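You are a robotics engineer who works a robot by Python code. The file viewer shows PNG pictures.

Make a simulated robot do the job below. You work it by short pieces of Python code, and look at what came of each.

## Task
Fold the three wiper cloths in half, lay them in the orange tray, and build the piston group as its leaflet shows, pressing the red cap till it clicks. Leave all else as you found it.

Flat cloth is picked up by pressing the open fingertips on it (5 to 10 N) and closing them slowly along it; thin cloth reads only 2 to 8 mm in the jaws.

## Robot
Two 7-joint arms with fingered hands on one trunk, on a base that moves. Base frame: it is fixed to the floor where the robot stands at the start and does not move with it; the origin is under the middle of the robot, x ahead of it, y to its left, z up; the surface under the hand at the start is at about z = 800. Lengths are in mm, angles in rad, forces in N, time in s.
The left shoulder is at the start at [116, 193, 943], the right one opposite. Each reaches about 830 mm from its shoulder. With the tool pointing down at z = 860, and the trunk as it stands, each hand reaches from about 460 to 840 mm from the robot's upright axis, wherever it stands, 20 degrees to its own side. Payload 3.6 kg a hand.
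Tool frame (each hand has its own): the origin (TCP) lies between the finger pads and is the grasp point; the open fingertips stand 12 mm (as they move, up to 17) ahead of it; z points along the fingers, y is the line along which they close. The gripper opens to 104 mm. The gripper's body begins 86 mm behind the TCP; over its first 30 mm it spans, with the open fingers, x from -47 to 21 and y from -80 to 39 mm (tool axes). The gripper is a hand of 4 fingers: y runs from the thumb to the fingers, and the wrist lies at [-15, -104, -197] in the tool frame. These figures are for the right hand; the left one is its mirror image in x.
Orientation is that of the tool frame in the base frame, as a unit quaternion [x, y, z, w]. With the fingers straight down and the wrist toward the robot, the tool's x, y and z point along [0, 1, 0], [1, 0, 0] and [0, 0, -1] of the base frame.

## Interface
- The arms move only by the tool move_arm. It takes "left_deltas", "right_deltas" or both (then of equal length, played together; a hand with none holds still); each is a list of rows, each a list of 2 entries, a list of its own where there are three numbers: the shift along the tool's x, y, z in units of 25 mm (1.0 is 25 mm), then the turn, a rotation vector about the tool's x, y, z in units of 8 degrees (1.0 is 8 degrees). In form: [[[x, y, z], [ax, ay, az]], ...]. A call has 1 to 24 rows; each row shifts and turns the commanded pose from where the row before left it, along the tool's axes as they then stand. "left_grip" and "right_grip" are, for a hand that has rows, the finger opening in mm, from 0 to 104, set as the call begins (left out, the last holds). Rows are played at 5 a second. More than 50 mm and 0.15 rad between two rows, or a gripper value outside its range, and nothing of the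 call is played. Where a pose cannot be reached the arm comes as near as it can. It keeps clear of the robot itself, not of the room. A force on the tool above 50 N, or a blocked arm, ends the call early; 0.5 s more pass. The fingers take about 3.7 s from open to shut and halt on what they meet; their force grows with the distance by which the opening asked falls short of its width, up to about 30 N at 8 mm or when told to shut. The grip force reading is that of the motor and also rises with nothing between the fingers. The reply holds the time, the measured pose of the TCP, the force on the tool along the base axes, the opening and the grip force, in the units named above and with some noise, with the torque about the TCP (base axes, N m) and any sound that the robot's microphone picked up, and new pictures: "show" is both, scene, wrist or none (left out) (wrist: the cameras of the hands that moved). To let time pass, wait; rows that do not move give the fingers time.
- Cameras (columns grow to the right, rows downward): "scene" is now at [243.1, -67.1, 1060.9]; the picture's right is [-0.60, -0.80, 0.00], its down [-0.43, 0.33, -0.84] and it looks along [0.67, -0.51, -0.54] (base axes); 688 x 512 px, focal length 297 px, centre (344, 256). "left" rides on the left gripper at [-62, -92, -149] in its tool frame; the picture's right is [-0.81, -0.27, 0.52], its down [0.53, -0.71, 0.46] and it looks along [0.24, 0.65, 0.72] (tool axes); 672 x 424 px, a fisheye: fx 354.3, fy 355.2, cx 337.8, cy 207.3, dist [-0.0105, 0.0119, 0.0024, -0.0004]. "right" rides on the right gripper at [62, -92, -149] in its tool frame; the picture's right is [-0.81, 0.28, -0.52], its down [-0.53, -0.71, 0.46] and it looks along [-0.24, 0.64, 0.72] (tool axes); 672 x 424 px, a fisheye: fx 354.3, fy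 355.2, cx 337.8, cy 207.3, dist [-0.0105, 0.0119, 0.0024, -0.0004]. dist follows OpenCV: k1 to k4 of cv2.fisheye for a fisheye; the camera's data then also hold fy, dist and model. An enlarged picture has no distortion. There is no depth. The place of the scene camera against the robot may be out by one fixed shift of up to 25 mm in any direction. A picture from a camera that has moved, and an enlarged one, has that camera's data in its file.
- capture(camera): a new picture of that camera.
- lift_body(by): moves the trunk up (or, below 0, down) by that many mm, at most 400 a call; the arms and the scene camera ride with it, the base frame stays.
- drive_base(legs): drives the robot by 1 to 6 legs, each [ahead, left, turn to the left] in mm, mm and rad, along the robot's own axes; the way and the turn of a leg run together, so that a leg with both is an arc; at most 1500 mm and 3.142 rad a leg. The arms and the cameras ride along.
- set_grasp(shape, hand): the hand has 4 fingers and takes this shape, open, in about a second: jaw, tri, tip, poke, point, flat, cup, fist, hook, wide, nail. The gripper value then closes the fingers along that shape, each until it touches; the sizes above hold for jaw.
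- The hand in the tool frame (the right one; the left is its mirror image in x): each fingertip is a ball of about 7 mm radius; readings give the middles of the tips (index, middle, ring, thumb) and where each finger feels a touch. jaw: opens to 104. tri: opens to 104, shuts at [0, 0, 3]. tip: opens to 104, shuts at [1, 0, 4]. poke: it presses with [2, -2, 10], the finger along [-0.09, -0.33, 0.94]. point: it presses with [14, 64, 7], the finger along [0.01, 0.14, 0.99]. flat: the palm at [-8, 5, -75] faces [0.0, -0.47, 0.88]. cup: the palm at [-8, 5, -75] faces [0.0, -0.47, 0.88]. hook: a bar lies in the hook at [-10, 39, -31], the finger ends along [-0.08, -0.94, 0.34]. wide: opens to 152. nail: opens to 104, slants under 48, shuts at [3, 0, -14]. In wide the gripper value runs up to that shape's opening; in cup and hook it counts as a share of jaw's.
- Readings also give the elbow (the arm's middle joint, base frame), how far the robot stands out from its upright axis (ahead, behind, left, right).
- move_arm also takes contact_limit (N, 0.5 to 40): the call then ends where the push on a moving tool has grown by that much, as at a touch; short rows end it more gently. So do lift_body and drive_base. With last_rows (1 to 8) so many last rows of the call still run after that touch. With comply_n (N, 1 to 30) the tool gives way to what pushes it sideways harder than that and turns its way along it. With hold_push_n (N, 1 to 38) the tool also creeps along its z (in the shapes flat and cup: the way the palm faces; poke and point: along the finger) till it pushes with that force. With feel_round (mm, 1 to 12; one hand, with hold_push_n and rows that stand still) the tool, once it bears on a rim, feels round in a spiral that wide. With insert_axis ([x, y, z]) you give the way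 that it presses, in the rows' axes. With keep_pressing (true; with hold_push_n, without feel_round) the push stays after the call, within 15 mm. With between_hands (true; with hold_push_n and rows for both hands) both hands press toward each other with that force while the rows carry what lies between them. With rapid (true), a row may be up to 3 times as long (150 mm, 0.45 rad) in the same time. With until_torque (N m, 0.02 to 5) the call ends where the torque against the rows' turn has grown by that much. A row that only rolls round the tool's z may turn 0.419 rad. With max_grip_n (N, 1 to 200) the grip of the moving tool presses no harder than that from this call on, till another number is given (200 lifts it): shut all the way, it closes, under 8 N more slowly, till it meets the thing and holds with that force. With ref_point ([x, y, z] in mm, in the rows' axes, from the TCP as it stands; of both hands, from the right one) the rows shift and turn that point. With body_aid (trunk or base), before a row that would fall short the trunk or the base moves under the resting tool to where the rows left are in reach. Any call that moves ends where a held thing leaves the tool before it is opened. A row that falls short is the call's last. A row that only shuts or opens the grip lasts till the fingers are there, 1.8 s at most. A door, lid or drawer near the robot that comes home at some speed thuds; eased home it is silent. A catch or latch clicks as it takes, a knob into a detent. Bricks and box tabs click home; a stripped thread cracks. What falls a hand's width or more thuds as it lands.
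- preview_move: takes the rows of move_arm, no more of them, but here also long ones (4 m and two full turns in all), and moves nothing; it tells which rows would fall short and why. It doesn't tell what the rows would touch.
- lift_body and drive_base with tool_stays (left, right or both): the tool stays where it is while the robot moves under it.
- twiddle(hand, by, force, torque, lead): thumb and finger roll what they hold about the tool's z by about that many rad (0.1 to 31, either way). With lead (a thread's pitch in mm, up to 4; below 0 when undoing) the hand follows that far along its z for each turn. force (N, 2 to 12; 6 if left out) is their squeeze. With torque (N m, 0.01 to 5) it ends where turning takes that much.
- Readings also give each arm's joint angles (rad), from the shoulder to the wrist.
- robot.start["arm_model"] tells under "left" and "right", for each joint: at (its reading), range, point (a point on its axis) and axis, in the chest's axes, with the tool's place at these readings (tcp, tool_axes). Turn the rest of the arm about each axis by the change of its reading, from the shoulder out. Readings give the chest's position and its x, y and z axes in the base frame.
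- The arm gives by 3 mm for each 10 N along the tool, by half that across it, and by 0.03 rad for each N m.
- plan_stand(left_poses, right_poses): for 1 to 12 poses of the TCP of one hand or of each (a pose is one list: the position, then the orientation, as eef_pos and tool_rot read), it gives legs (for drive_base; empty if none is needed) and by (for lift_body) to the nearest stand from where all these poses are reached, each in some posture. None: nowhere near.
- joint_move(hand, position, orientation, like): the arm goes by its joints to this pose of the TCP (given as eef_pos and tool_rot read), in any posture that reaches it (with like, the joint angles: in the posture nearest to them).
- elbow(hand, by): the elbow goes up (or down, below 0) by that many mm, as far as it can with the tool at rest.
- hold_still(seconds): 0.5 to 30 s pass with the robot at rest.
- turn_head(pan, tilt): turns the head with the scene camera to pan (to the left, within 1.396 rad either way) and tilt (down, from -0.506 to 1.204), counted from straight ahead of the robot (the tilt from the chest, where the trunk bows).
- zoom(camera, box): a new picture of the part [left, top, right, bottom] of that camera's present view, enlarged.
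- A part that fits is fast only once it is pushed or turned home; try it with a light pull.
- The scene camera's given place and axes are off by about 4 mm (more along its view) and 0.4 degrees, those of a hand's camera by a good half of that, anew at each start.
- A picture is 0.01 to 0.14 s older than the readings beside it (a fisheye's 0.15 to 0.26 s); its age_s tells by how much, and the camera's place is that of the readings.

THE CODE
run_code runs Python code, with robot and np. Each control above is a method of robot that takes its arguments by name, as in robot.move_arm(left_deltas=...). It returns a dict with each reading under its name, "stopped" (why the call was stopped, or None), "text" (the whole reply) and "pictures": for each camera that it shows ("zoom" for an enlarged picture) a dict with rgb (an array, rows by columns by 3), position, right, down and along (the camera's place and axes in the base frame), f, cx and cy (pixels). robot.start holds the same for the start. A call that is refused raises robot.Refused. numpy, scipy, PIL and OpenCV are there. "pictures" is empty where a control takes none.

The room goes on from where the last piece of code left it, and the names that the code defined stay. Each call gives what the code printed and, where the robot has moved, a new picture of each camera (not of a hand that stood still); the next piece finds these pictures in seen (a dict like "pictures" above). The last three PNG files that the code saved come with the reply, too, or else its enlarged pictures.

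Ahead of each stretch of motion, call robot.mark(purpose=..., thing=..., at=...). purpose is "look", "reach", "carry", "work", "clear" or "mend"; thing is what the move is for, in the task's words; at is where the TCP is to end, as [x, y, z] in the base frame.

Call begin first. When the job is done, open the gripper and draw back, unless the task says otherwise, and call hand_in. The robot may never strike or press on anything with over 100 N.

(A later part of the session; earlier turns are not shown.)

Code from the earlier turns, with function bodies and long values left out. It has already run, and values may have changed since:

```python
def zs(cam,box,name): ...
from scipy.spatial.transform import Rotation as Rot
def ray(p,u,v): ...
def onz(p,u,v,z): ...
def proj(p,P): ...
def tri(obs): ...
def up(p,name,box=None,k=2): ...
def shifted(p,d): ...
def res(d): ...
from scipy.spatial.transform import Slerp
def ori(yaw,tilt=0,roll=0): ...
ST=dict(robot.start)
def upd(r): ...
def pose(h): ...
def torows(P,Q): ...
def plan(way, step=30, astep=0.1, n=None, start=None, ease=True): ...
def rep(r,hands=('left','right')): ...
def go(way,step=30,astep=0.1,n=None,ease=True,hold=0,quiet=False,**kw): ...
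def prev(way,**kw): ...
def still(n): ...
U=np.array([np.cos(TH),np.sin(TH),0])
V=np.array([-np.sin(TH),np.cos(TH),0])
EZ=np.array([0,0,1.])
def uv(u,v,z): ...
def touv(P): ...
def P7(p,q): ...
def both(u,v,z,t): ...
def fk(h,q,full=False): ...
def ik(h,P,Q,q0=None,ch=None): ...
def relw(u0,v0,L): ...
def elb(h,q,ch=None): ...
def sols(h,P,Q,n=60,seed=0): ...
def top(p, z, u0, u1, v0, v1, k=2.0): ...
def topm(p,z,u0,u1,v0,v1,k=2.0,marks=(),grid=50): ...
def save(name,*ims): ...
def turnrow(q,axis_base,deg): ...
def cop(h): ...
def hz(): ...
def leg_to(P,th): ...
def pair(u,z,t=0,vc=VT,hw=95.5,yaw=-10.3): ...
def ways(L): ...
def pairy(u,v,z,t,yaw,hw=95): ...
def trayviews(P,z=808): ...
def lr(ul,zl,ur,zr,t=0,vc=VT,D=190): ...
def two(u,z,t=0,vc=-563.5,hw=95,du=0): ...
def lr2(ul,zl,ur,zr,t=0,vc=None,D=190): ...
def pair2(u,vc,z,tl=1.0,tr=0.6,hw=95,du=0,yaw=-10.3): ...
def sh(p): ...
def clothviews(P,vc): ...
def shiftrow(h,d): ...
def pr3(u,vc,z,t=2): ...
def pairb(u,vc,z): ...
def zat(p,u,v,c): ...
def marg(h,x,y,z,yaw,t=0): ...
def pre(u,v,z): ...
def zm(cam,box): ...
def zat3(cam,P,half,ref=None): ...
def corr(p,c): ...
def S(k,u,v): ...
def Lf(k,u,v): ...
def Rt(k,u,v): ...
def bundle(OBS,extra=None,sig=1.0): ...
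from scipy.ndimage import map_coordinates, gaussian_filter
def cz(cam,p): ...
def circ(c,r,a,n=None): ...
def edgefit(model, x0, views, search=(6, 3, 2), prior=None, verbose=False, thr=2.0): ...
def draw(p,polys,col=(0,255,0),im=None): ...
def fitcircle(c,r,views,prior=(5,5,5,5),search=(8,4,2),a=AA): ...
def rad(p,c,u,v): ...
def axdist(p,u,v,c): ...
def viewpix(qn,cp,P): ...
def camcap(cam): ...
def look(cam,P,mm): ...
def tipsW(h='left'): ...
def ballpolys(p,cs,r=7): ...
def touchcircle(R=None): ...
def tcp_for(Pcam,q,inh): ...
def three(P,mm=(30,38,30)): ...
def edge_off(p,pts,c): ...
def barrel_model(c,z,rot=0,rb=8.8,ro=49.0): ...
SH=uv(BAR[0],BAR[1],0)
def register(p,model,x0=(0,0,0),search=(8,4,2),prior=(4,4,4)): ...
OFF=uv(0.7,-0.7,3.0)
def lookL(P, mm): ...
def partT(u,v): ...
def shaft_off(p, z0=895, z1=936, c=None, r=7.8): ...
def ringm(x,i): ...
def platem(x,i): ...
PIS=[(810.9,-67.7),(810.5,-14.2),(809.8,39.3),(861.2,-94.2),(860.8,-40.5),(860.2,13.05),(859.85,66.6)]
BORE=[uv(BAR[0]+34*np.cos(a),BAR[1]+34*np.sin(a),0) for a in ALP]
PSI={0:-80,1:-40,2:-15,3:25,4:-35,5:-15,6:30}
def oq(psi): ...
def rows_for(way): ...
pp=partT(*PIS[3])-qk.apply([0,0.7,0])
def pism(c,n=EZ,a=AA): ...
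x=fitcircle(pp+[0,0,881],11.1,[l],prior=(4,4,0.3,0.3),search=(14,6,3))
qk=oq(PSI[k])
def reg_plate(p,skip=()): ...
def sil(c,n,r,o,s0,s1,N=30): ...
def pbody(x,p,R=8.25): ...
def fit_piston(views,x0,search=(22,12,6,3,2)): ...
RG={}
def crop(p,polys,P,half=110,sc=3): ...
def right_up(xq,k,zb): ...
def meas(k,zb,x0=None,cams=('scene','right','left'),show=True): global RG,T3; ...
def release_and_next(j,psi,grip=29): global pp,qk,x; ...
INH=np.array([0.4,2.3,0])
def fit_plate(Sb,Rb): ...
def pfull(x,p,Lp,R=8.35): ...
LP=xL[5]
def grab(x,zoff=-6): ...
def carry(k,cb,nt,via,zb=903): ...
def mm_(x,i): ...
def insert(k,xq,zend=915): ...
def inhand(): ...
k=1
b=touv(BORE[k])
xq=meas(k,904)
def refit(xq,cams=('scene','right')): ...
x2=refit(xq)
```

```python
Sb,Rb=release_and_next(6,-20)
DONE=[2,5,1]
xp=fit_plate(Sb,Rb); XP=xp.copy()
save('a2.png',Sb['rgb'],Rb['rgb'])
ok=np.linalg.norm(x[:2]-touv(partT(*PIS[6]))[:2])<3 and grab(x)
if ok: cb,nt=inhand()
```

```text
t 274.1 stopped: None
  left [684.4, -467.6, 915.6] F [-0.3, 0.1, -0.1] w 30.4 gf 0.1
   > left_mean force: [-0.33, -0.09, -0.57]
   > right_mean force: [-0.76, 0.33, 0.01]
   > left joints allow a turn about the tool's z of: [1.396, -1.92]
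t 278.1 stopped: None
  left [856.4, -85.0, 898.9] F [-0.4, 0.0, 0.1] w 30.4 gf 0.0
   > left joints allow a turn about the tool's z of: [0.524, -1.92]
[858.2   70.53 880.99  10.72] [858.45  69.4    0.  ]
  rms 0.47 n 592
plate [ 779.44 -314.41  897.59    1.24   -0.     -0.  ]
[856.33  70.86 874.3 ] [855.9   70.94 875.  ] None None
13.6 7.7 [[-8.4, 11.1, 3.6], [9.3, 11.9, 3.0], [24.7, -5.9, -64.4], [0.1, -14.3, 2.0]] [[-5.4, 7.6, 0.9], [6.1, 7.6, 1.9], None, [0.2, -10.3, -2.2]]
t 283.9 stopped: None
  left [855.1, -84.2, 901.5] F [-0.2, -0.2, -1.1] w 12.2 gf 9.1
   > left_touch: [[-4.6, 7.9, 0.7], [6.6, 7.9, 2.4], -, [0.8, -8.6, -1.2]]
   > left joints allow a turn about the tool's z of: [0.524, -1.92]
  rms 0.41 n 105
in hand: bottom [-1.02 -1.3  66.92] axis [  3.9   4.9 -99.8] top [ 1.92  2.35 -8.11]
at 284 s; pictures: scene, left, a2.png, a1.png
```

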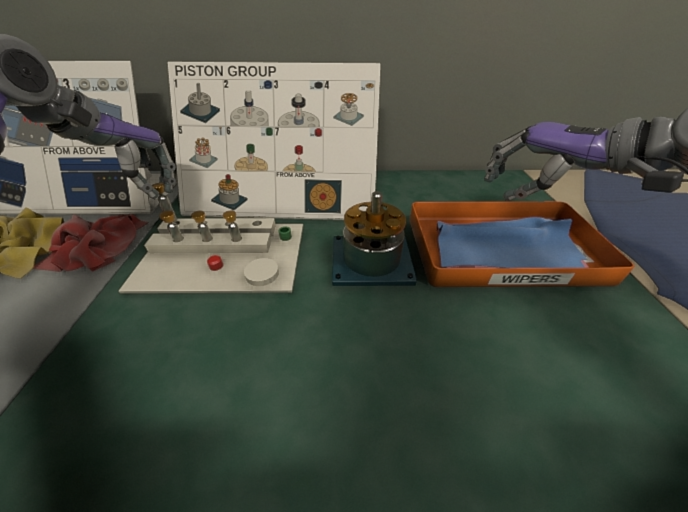

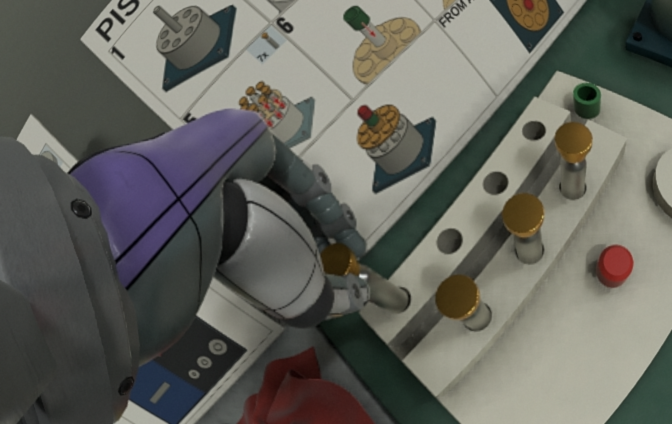

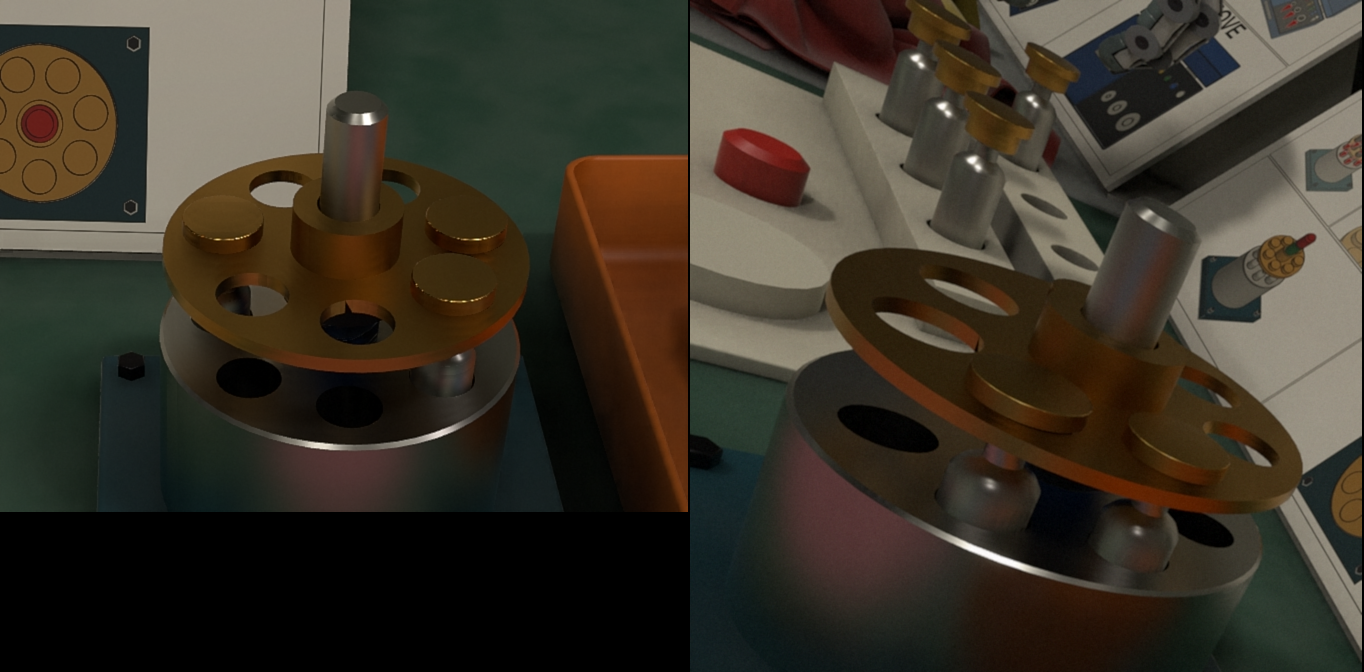

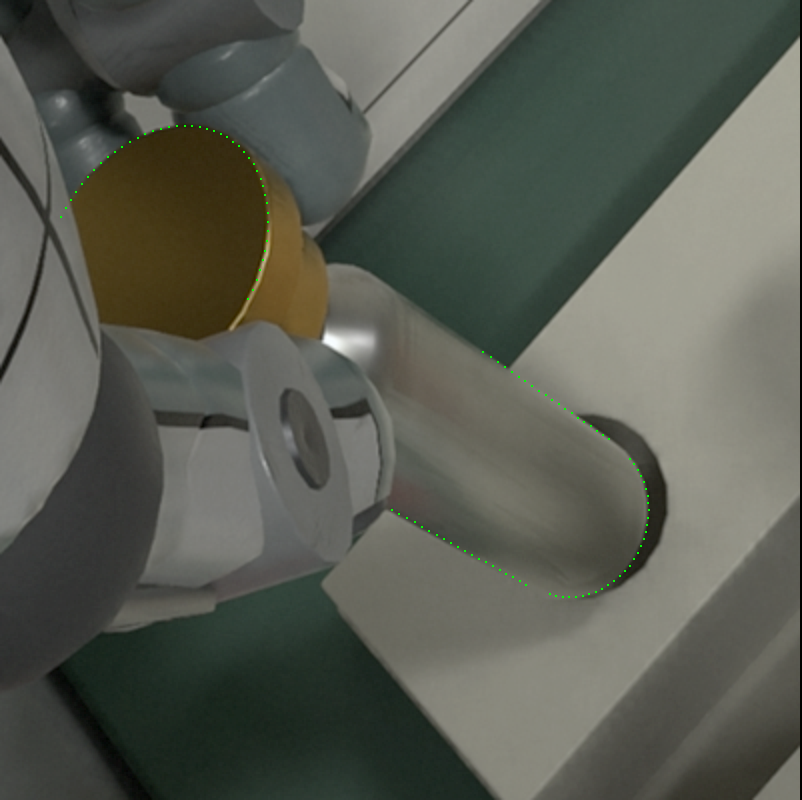

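```python
k=4
b=touv(BORE[k])
def carry(k,cb,nt,via,zb=905):
    global TG
    q0_=oq(PSI[k]); n=q0_.apply(nt); n=n/np.linalg.norm(n)
    ax=np.cross(n,EZ); R=Rot.from_rotvec(ax/np.linalg.norm(ax)*np.arcsin(np.linalg.norm(ax))); qn=R*q0_
    tg=BORE[k]+[0,0,zb]-OFF-qn.apply(cb); TG=tg
    robot.mark(purpose='carry',thing='piston',at=[tg[0],tg[1],915])
    S=Slerp([0,1],Rot.concatenate([pose('left')[1],qn]))
    way=[(uv(*v[:3]),S(v[3])) for v in via]+[(tg+[0,0,16],qn),(tg,qn)]
    r=go({'left':way},step=28,hold=2); print(touv(tg),touv(pose('left')[0]))
    return r
def insert(k,xq,zend=915):
    pn,qn=right_up(xq*[1,1,1,.7,.7]+[0,0,0,1e-5,0],k,xq[2]-2)
    pn=pn+0.55*(pose('left')[0]-TG)*[1,1,0]
    robot.mark(purpose='carry',thing='piston',at=[pn[0],pn[1],zend])
    r=go({'left':[(pn,qn),(np.r_[pn[:2],zend],qn)]},step=5,contact_limit=3)
    print(touv(pn),touv(pose('left')[0]))
    S=look('scene',BORE[k]+[0,0,890],70); R_=look('right',BORE[k]+[0,0,890],55)
    save('a3.png',S['rgb'],R_['rgb'])
    return r
r=carry(k,cb+[-.4,-.8,-.6],nt+[0.003,0,0],[(857,45,950,0.05),(845,-100,995,.55),(820,-265,1000,1)])
xq=meas(k,903,cams=('scene','right'))
```

```text
t 287.9 stopped: None
  left [739.1, -437.9, 966.5] F [-0.5, -0.4, -1.0] w 9.6 gf 8.3
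   > left_mean force: [-0.4, -0.29, -1.22]
   > left_touch: [[-7.9, 8.7, -0.3], [5.9, 5.8, -0.8], -, [0.4, -5.5, -2.6]]
   > right_mean force: [-0.71, 0.34, 0.16]
   > left joints allow a turn about the tool's z of: [1.222, -1.745]
[ 807.28 -299.15  968.35] [ 805.49 -298.69  966.5 ]
  rms 0.63 n 95
bottom off [-1.37 -2.56] z 904.5 tilt [ 0.02 -0.01]
at 288 s; pictures: scene, left, a1.png
```

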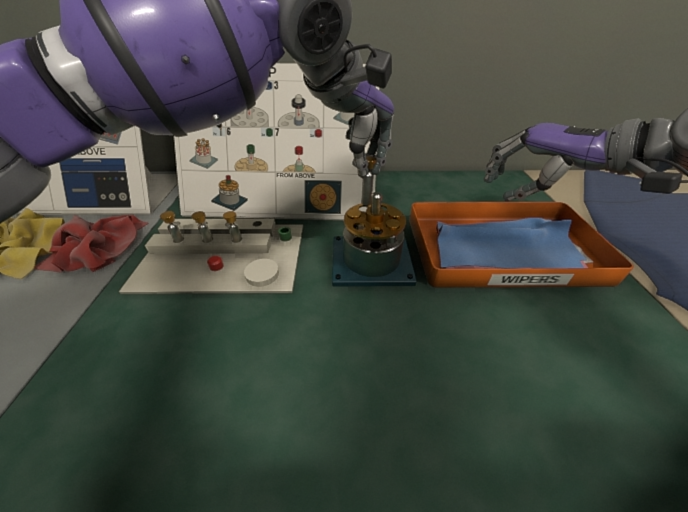

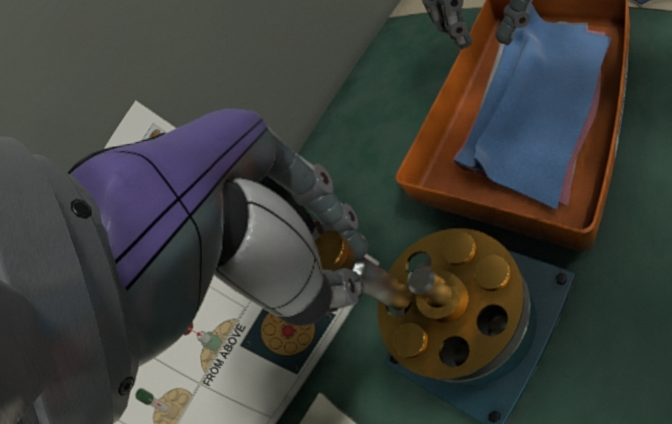

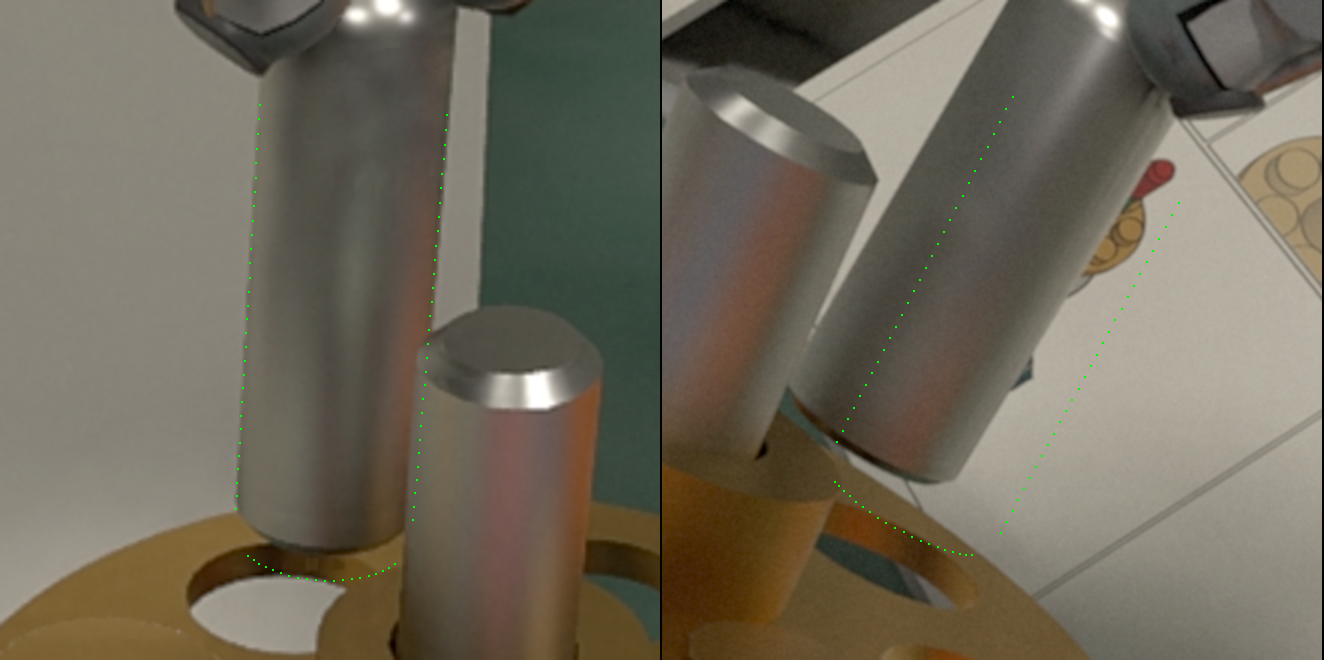

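```python
print(ST['left_fingertips'])
P=pose('left')[0]+[0,0,-15]
a=look('right',P,50); s=look('scene',P,50); l=lookL(P,50)
save('a2.png',a['rgb'],l['rgb']); save('a3.png',s['rgb'])
vs=[RG['scene'],RG['right']]
c_,e=tri([(vs[0],*(proj(vs[0],uv(*xq[:3]))+[-1,-11])),(vs[1],*(proj(vs[1],uv(*xq[:3]))+[-17,-39]))]); print(touv(c_),e)
x2=edgefit(lambda x,i:pbody(x,vs[i],8.35),[*touv(c_),0.07,-0.01],vs,(14,8,5,3,2),(3,3,3,.06,.06),True); print(x2[:2]-b[:2],x2[2],x2[3:]*100)
c=uv(*x2[:3])+[0,0,22]
save('a1.png',*[crop(RG[kk],pbody(x2,RG[kk],8.35),c,*{'scene':(110,3),'right':(165,2)}[kk]) for kk in ('scene','right')])
```

```text
[[-8.9, 9.3, 2.5], [9.7, 5.5, 1.3], [25.2, -4.2, -64.9], [0.8, -8.4, 1.1]]
[ 802.62 -301.01  911.32] [0.2, 0.2]
  rms 0.48 n 145
[-7.54 -2.1 ] 910.3814473789362 [ 7.13 -2.03]
at 288 s; pictures: a2.png, a3.png, a1.png
```

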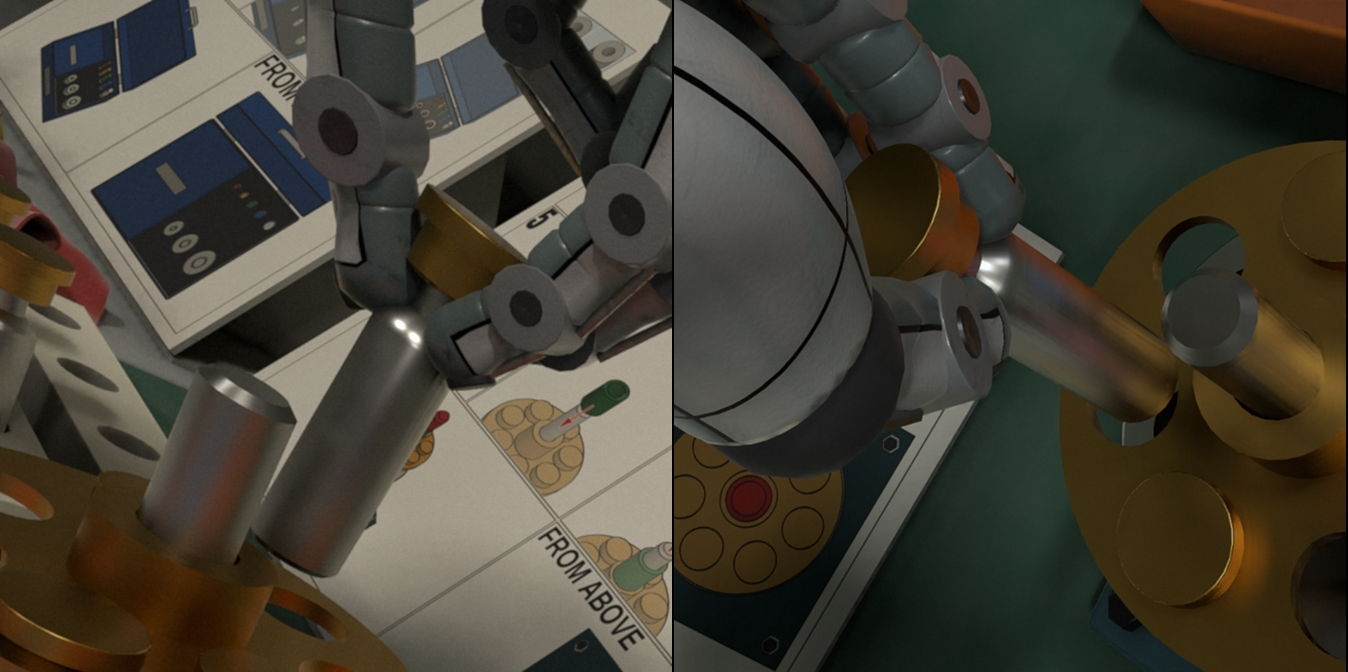

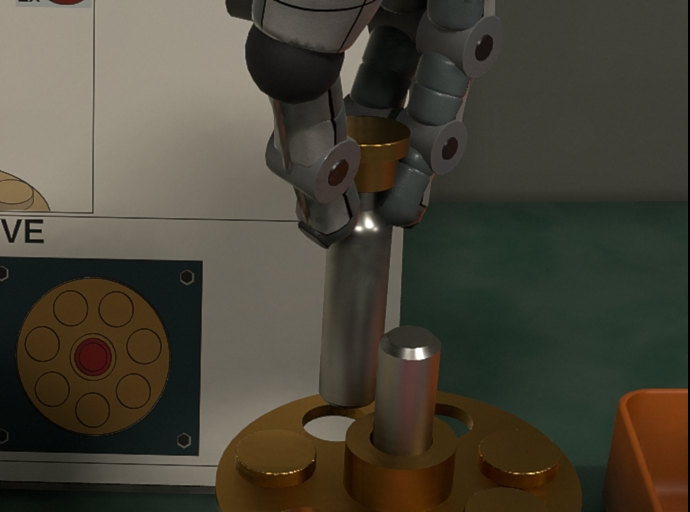

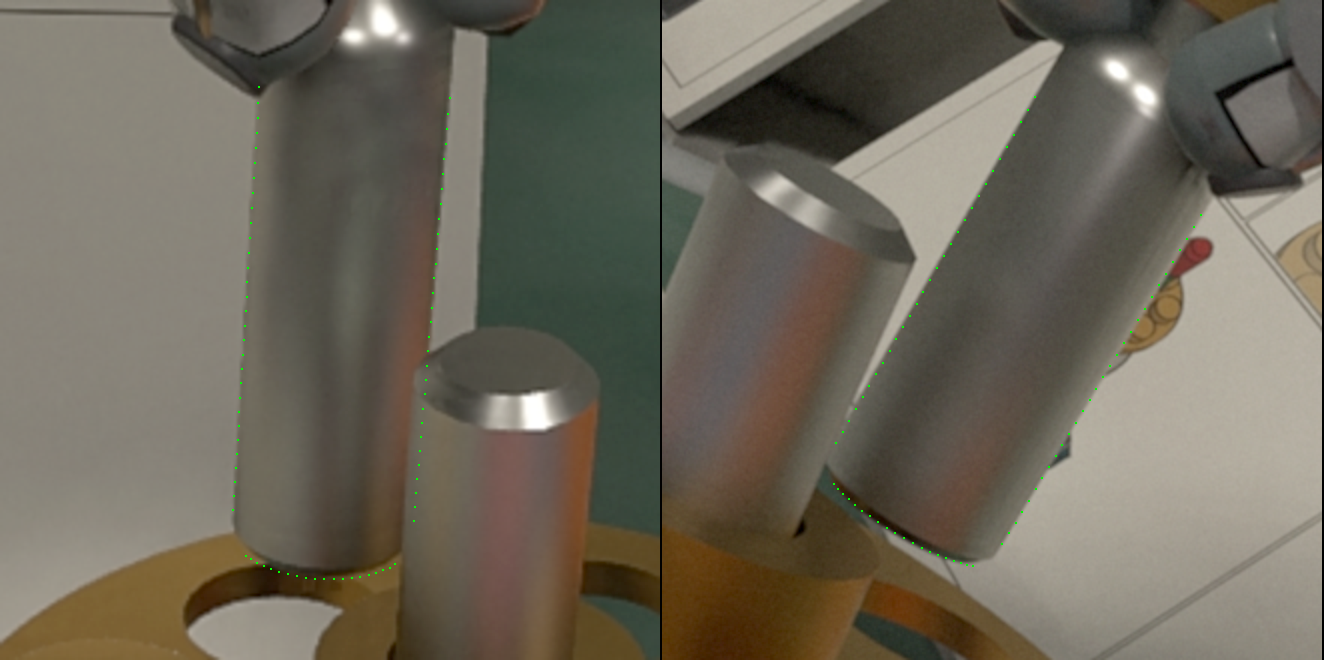

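```python
pn,qn=right_up(x2,k,903)
pn=pn+0.5*(pose('left')[0]-TG)*[1,1,0]
TG=pn-0.5*(pose('left')[0]-TG)*[1,1,0]
robot.mark(purpose='carry',thing='piston',at=[pn[0],pn[1],915])
r=go({'left':[(pn,qn)]},n=5,hold=2); print(touv(TG),touv(pose('left')[0]))
xq=meas(k,903,cams=('scene','right'))
```

```text
t 289.8 stopped: None
  left [742.4, -435.1, 960.0] F [-0.2, -0.5, -0.9] w 7.0 gf 3.1
   > left_mean force: [-0.2, -0.62, -0.9]
   > left_touch: [[-6.9, 8.6, -0.1], [5.3, 6.5, -1.4], -, [-0.3, -4.9, -1.4]]
   > right_mean force: [-0.66, 0.39, 0.09]
   > left joints allow a turn about the tool's z of: [1.222, -1.92]
[ 808.81 -295.39  959.2 ] [ 808.23 -295.35  960.  ]
  rms 0.46 n 152
bottom off [-0.83 -1.39] z 903.6 tilt [0.   0.02]
at 290 s; pictures: scene, left, a1.png
```

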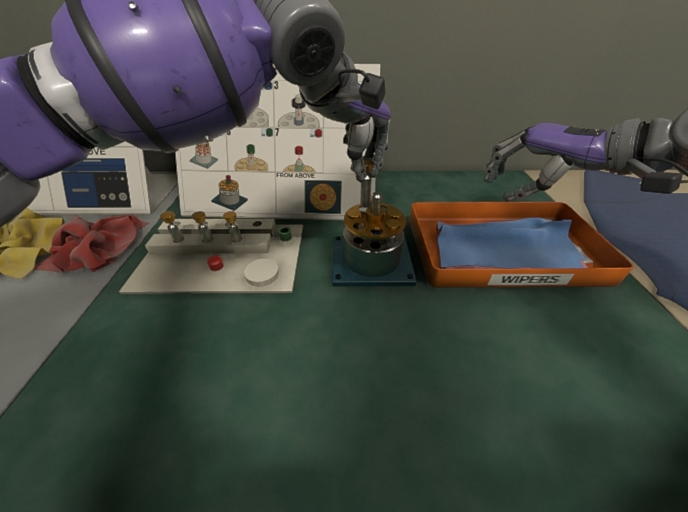

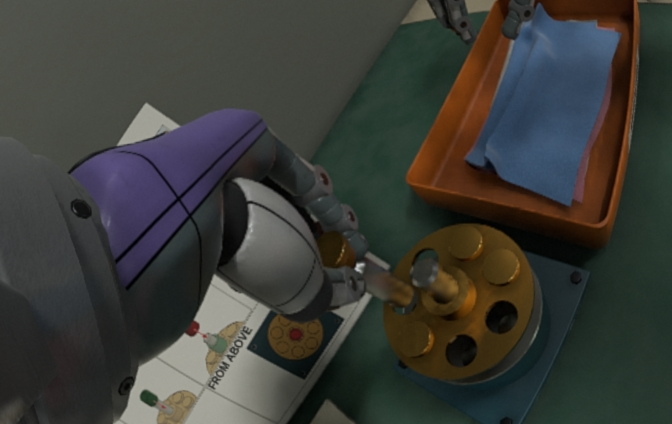

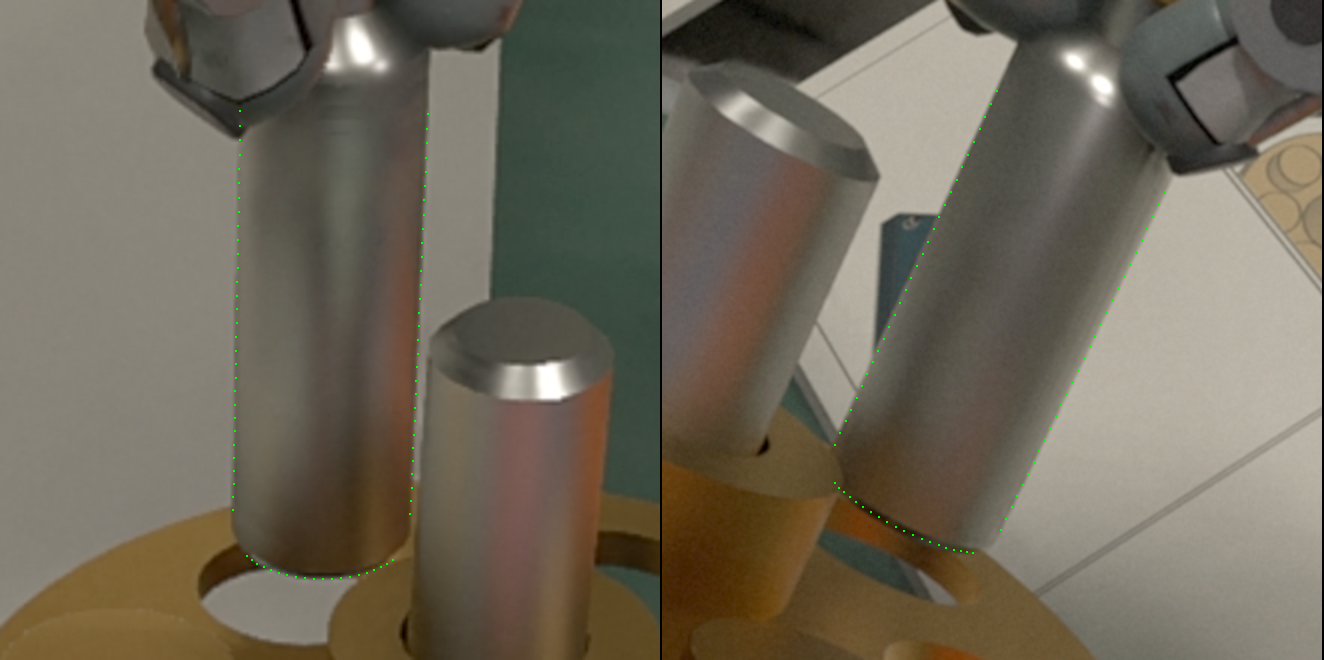

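```python
r=insert(k,xq)
```

```text
t 292.5 stopped: None
  left [742.7, -434.1, 914.9] F [-0.5, -0.2, -1.1] w 6.1 gf 0.9
   > left_touch: [[-6.0, 6.8, 0.1], -, -, [0.1, -8.8, -2.4]]
   > left joints allow a turn about the tool's z of: [1.396, -1.92]
[ 808.58 -294.79  958.06] [ 808.35 -294.31  914.9 ]
at 293 s; pictures: scene, left, a3.png
```

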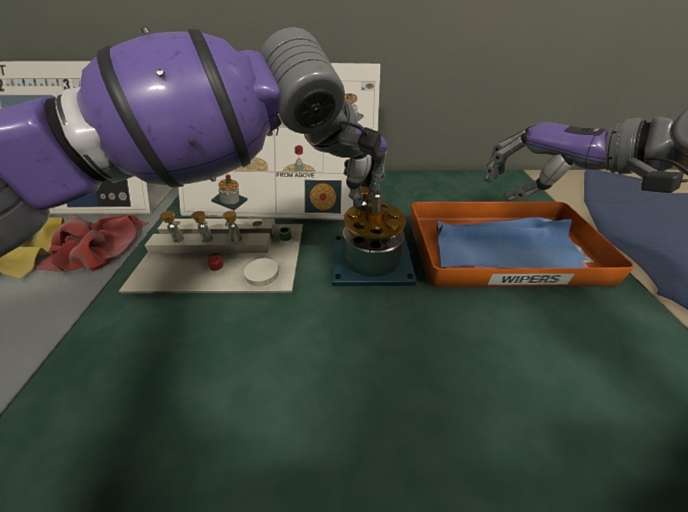

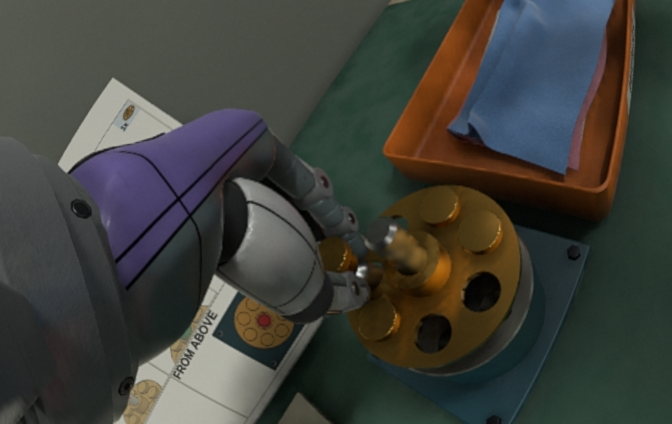

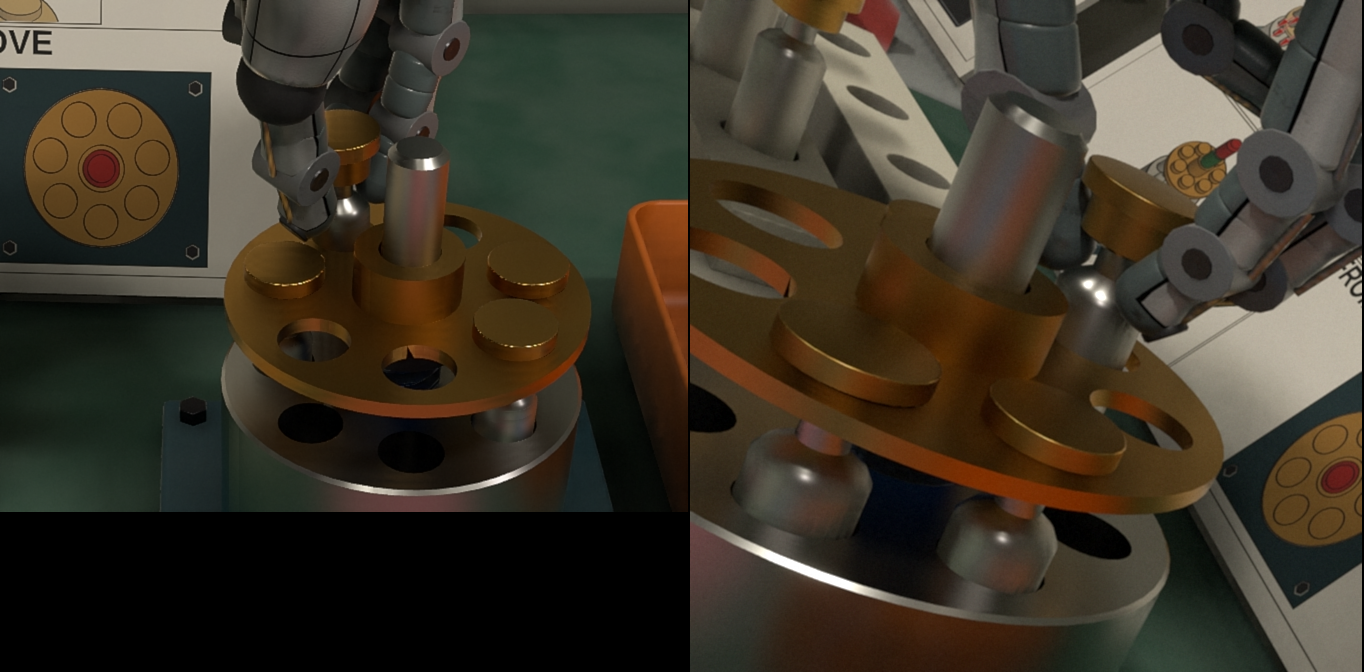

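```python
pp_=partT(*PIS[0])
print(robot.preview_move(left_deltas=rows_for([(pose('left')[0]+[0,0,45],pose('left')[1]),(pp_+[0,0,930],oq(-45)),(pp_+[0,0,876],oq(-45)),(pp_+[0,0,950],oq(-45)),(BORE[0]+[0,0,1000],oq(-80)),(BORE[0]+[0,0,915],oq(-80))]))['text'].split('\n')[0])
def release_and_next(j,psi,grip=29,nopen=3):
    global pp,qk,x
    p0,q_=pose('left')
    robot.mark(purpose='clear',thing='piston',at=[p0[0],p0[1],957])
    r=upd(robot.move_arm(left_deltas=still(nopen),left_grip=grip)); rep(r,['left'])
    qk=oq(psi)
    pp=partT(*PIS[j])+U*0.5+V*0.3-qk.apply(INH)
    robot.mark(purpose='reach',thing='piston',at=list(pp+[0,0,899]))
    a=np.r_[p0[:2],958]; b=pp+[0,0,925]
    S=Slerp([0,1],Rot.concatenate([q_,qk]))
    way=[(np.r_[p0[:2],937],q_),(a,q_),((a*.72+b*.28)*[1,1,0]+[0,0,968],S(.3)),((a*.15+b*.85)*[1,1,0]+[0,0,940],S(.92)),(pp+[0,0,912],qk),(pp+[0,0,899],qk)]
    r=go({'left':way},step=32,hold=1)
    l=lookL(pp+[0,0,870],45)
    x=fitcircle(pp+qk.apply(INH)+[0,0,881],11.0,[l],prior=(4,4,0.3,0.3),search=(14,6,3)); print(x,touv(partT(*PIS[j])))
    Sb=look('scene',np.array([SH[0],SH[1],895]),65); Rb=look('right',np.array([SH[0],SH[1],895]),60)
    return Sb,Rb
Sb,Rb=release_and_next(0,-45,nopen=4)
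DONE=[2,5,1,4]
xp=fit_plate(Sb,Rb); XP=xp.copy()
save('a2.png',Sb['rgb'],Rb['rgb'])
ok=np.linalg.norm(x[:2]-touv(partT(*PIS[0]))[:2])<3 and grab(x,-4.7)
if ok: cb,nt=inhand()
```

```text
every row is in reach
t 294.4 stopped: None
  left [742.5, -433.8, 915.8] F [-0.9, 0.0, 2.1] w 28.7 gf 0.0
   > left_mean force: [-0.23, -0.38, 0.0]
   > left_touch: [-, -, -, [-2.9, -25.2, 12.4]]
   > right_mean force: [-0.82, 0.68, -0.03]
   > left joints allow a turn about the tool's z of: [1.396, -1.92]
t 297.2 stopped: None
  left [784.5, -207.2, 898.4] F [-0.3, -0.1, 0.1] w 31.3 gf 0.1
   > left joints allow a turn about the tool's z of: [1.047, -2.793]
[809.3  -65.01 880.99  10.69] [809.5 -64.9   0. ]
  rms 0.48 n 527
plate [ 779.5  -314.35  897.56    1.31   -0.     -0.  ]
[807.57 -63.53 876.7 ] [807.39 -63.66 876.3 ] None None
16.2 9.0 [[-8.7, 13.8, 3.0], [9.1, 14.0, 2.7], [24.8, -6.8, -63.5], [-0.6, -11.9, 1.8]] [[-7.2, 11.6, -1.0], [6.3, 9.9, 1.0], None, [0.2, -8.0, -2.3]]
t 302.3 stopped: None
  left [783.0, -206.9, 903.8] F [-0.3, 0.1, -1.0] w 16.5 gf 9.0
   > left_touch: [[-6.4, 10.9, -1.1], [6.0, 9.9, 0.7], -, [-1.2, -8.2, -2.1]]
   > left joints allow a turn about the tool's z of: [1.047, -2.793]
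  rms 0.43 n 114
in hand: bottom [-0.5  -0.97 65.97] axis [  0.9   5.2 -99.9] top [ 0.19  2.96 -9.11]
at 302 s; pictures: scene, left, a2.png, a1.png
```

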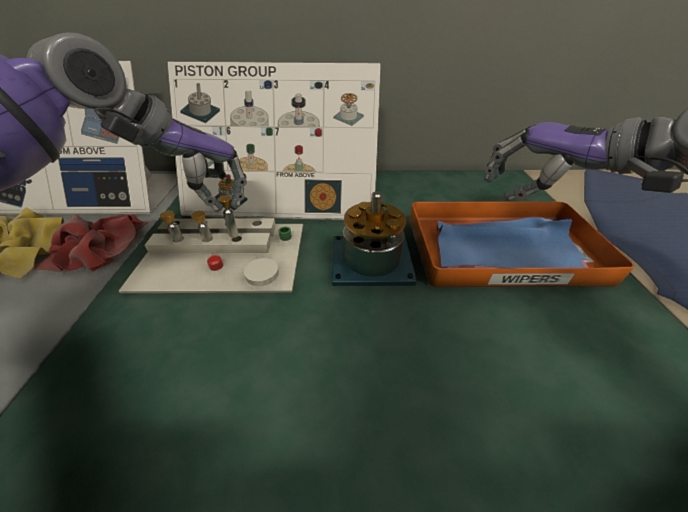

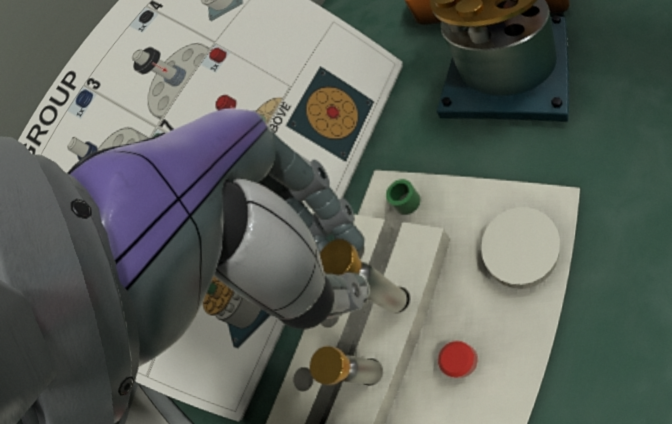

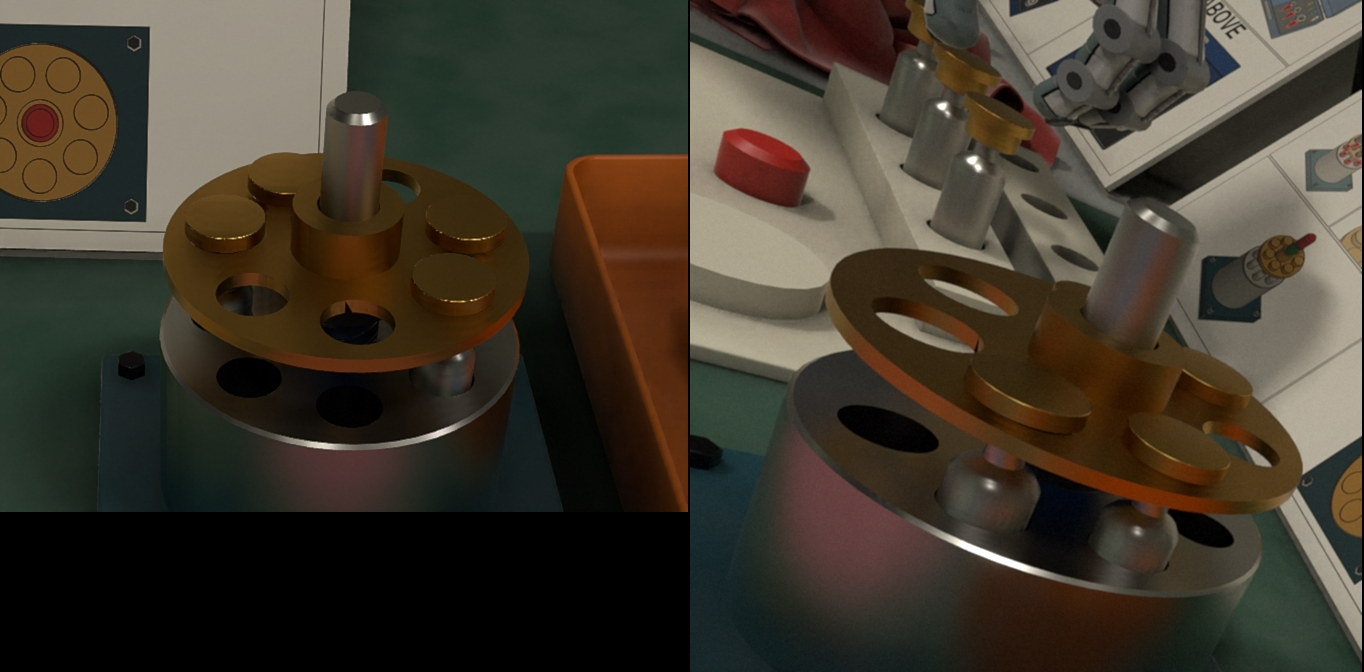

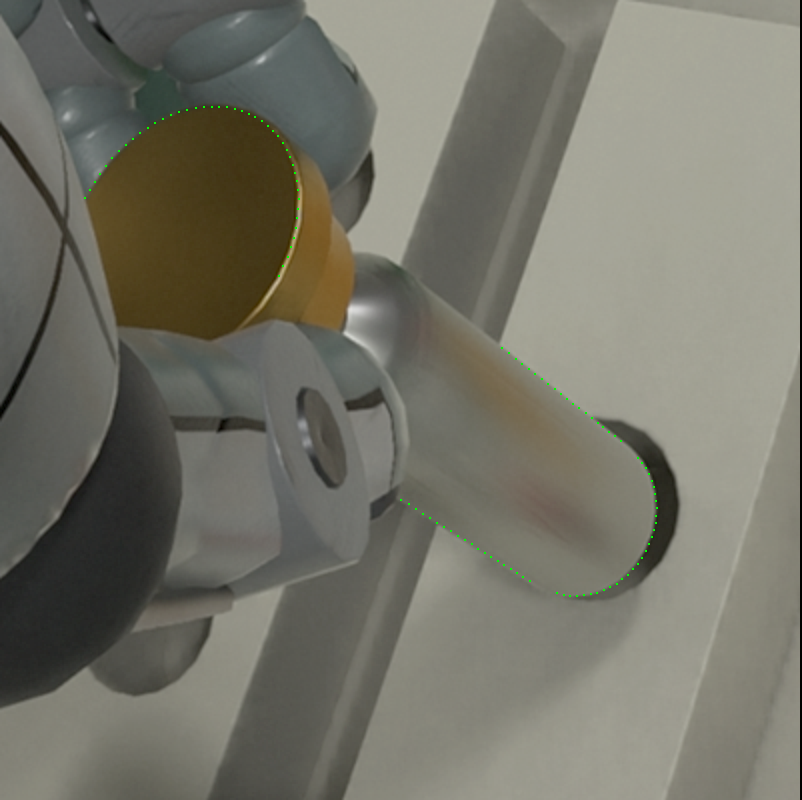

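```python
k=0
b=touv(BORE[k])
r=carry(k,cb+[0,0,1.0],nt,[(803,-85,945,0.1),(768,-190,990,.6),(745,-290,998,1)])
xq=meas(k,903,cams=('scene','right'))
```

```text
t 305.9 stopped: None
  left [676.7, -440.4, 968.4] F [-0.1, -0.1, -0.7] w 13.0 gf 9.3
   > left_mean force: [-0.01, -0.21, -1.13]
   > left_touch: [[-6.3, 10.1, -0.3], [5.5, 9.9, 0.5], -, [-0.3, -8.0, -2.0]]
   > right_mean force: [-0.79, 0.52, 0.07]
   > left joints allow a turn about the tool's z of: [0.873, -2.967]
[ 743.98 -311.72  968.93] [ 744.54 -312.31  968.4 ]
  rms 0.55 n 156
bottom off [-1.29  0.19] z 903.6 tilt [ 0.03 -0.01]
at 306 s; pictures: scene, left, a1.png
```

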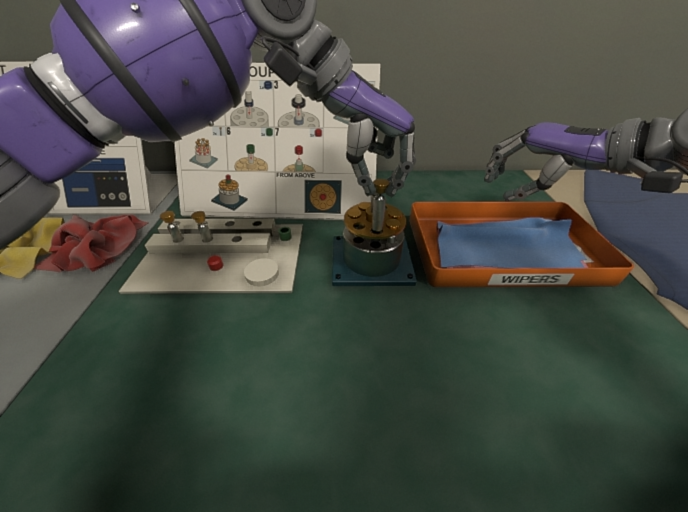

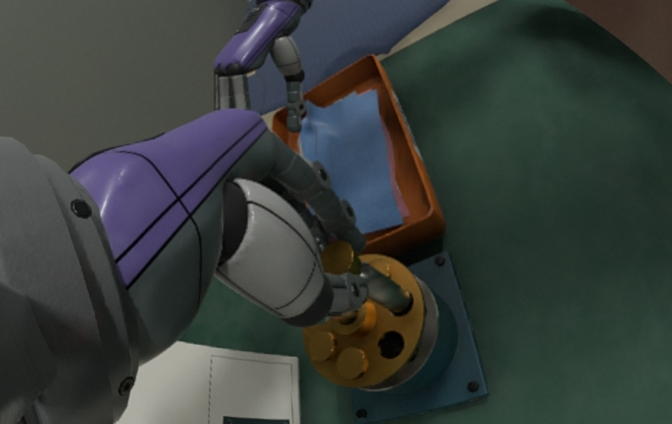

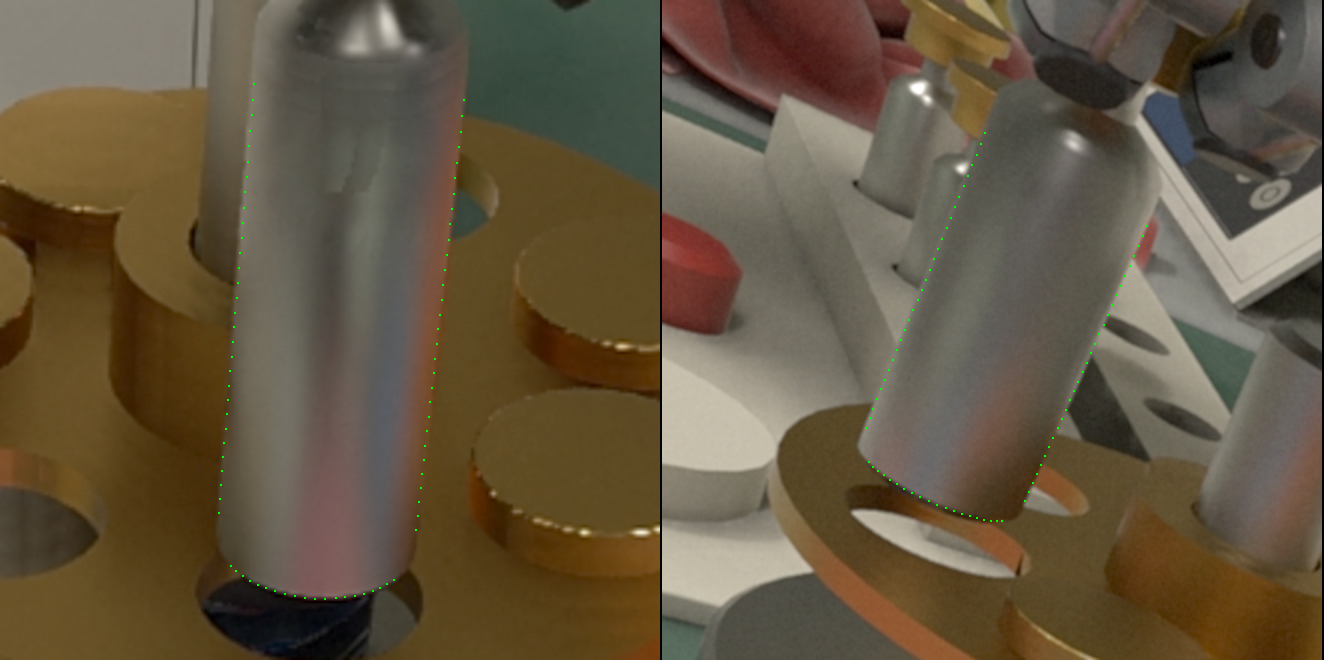

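```python
r=insert(k,xq,917)
```

```text
t 308.8 stopped: None
  left [677.1, -440.2, 917.2] F [-0.3, -0.2, -1.3] w 13.3 gf 9.0
   > left_touch: [[-6.4, 9.9, 0.8], [5.8, 9.8, 2.1], -, [-0.2, -8.3, -2.2]]
   > left joints allow a turn about the tool's z of: [1.047, -2.967]
[ 744.51 -312.33  966.4 ] [ 744.9  -312.04  917.2 ]
at 309 s; pictures: scene, left, a3.png
```

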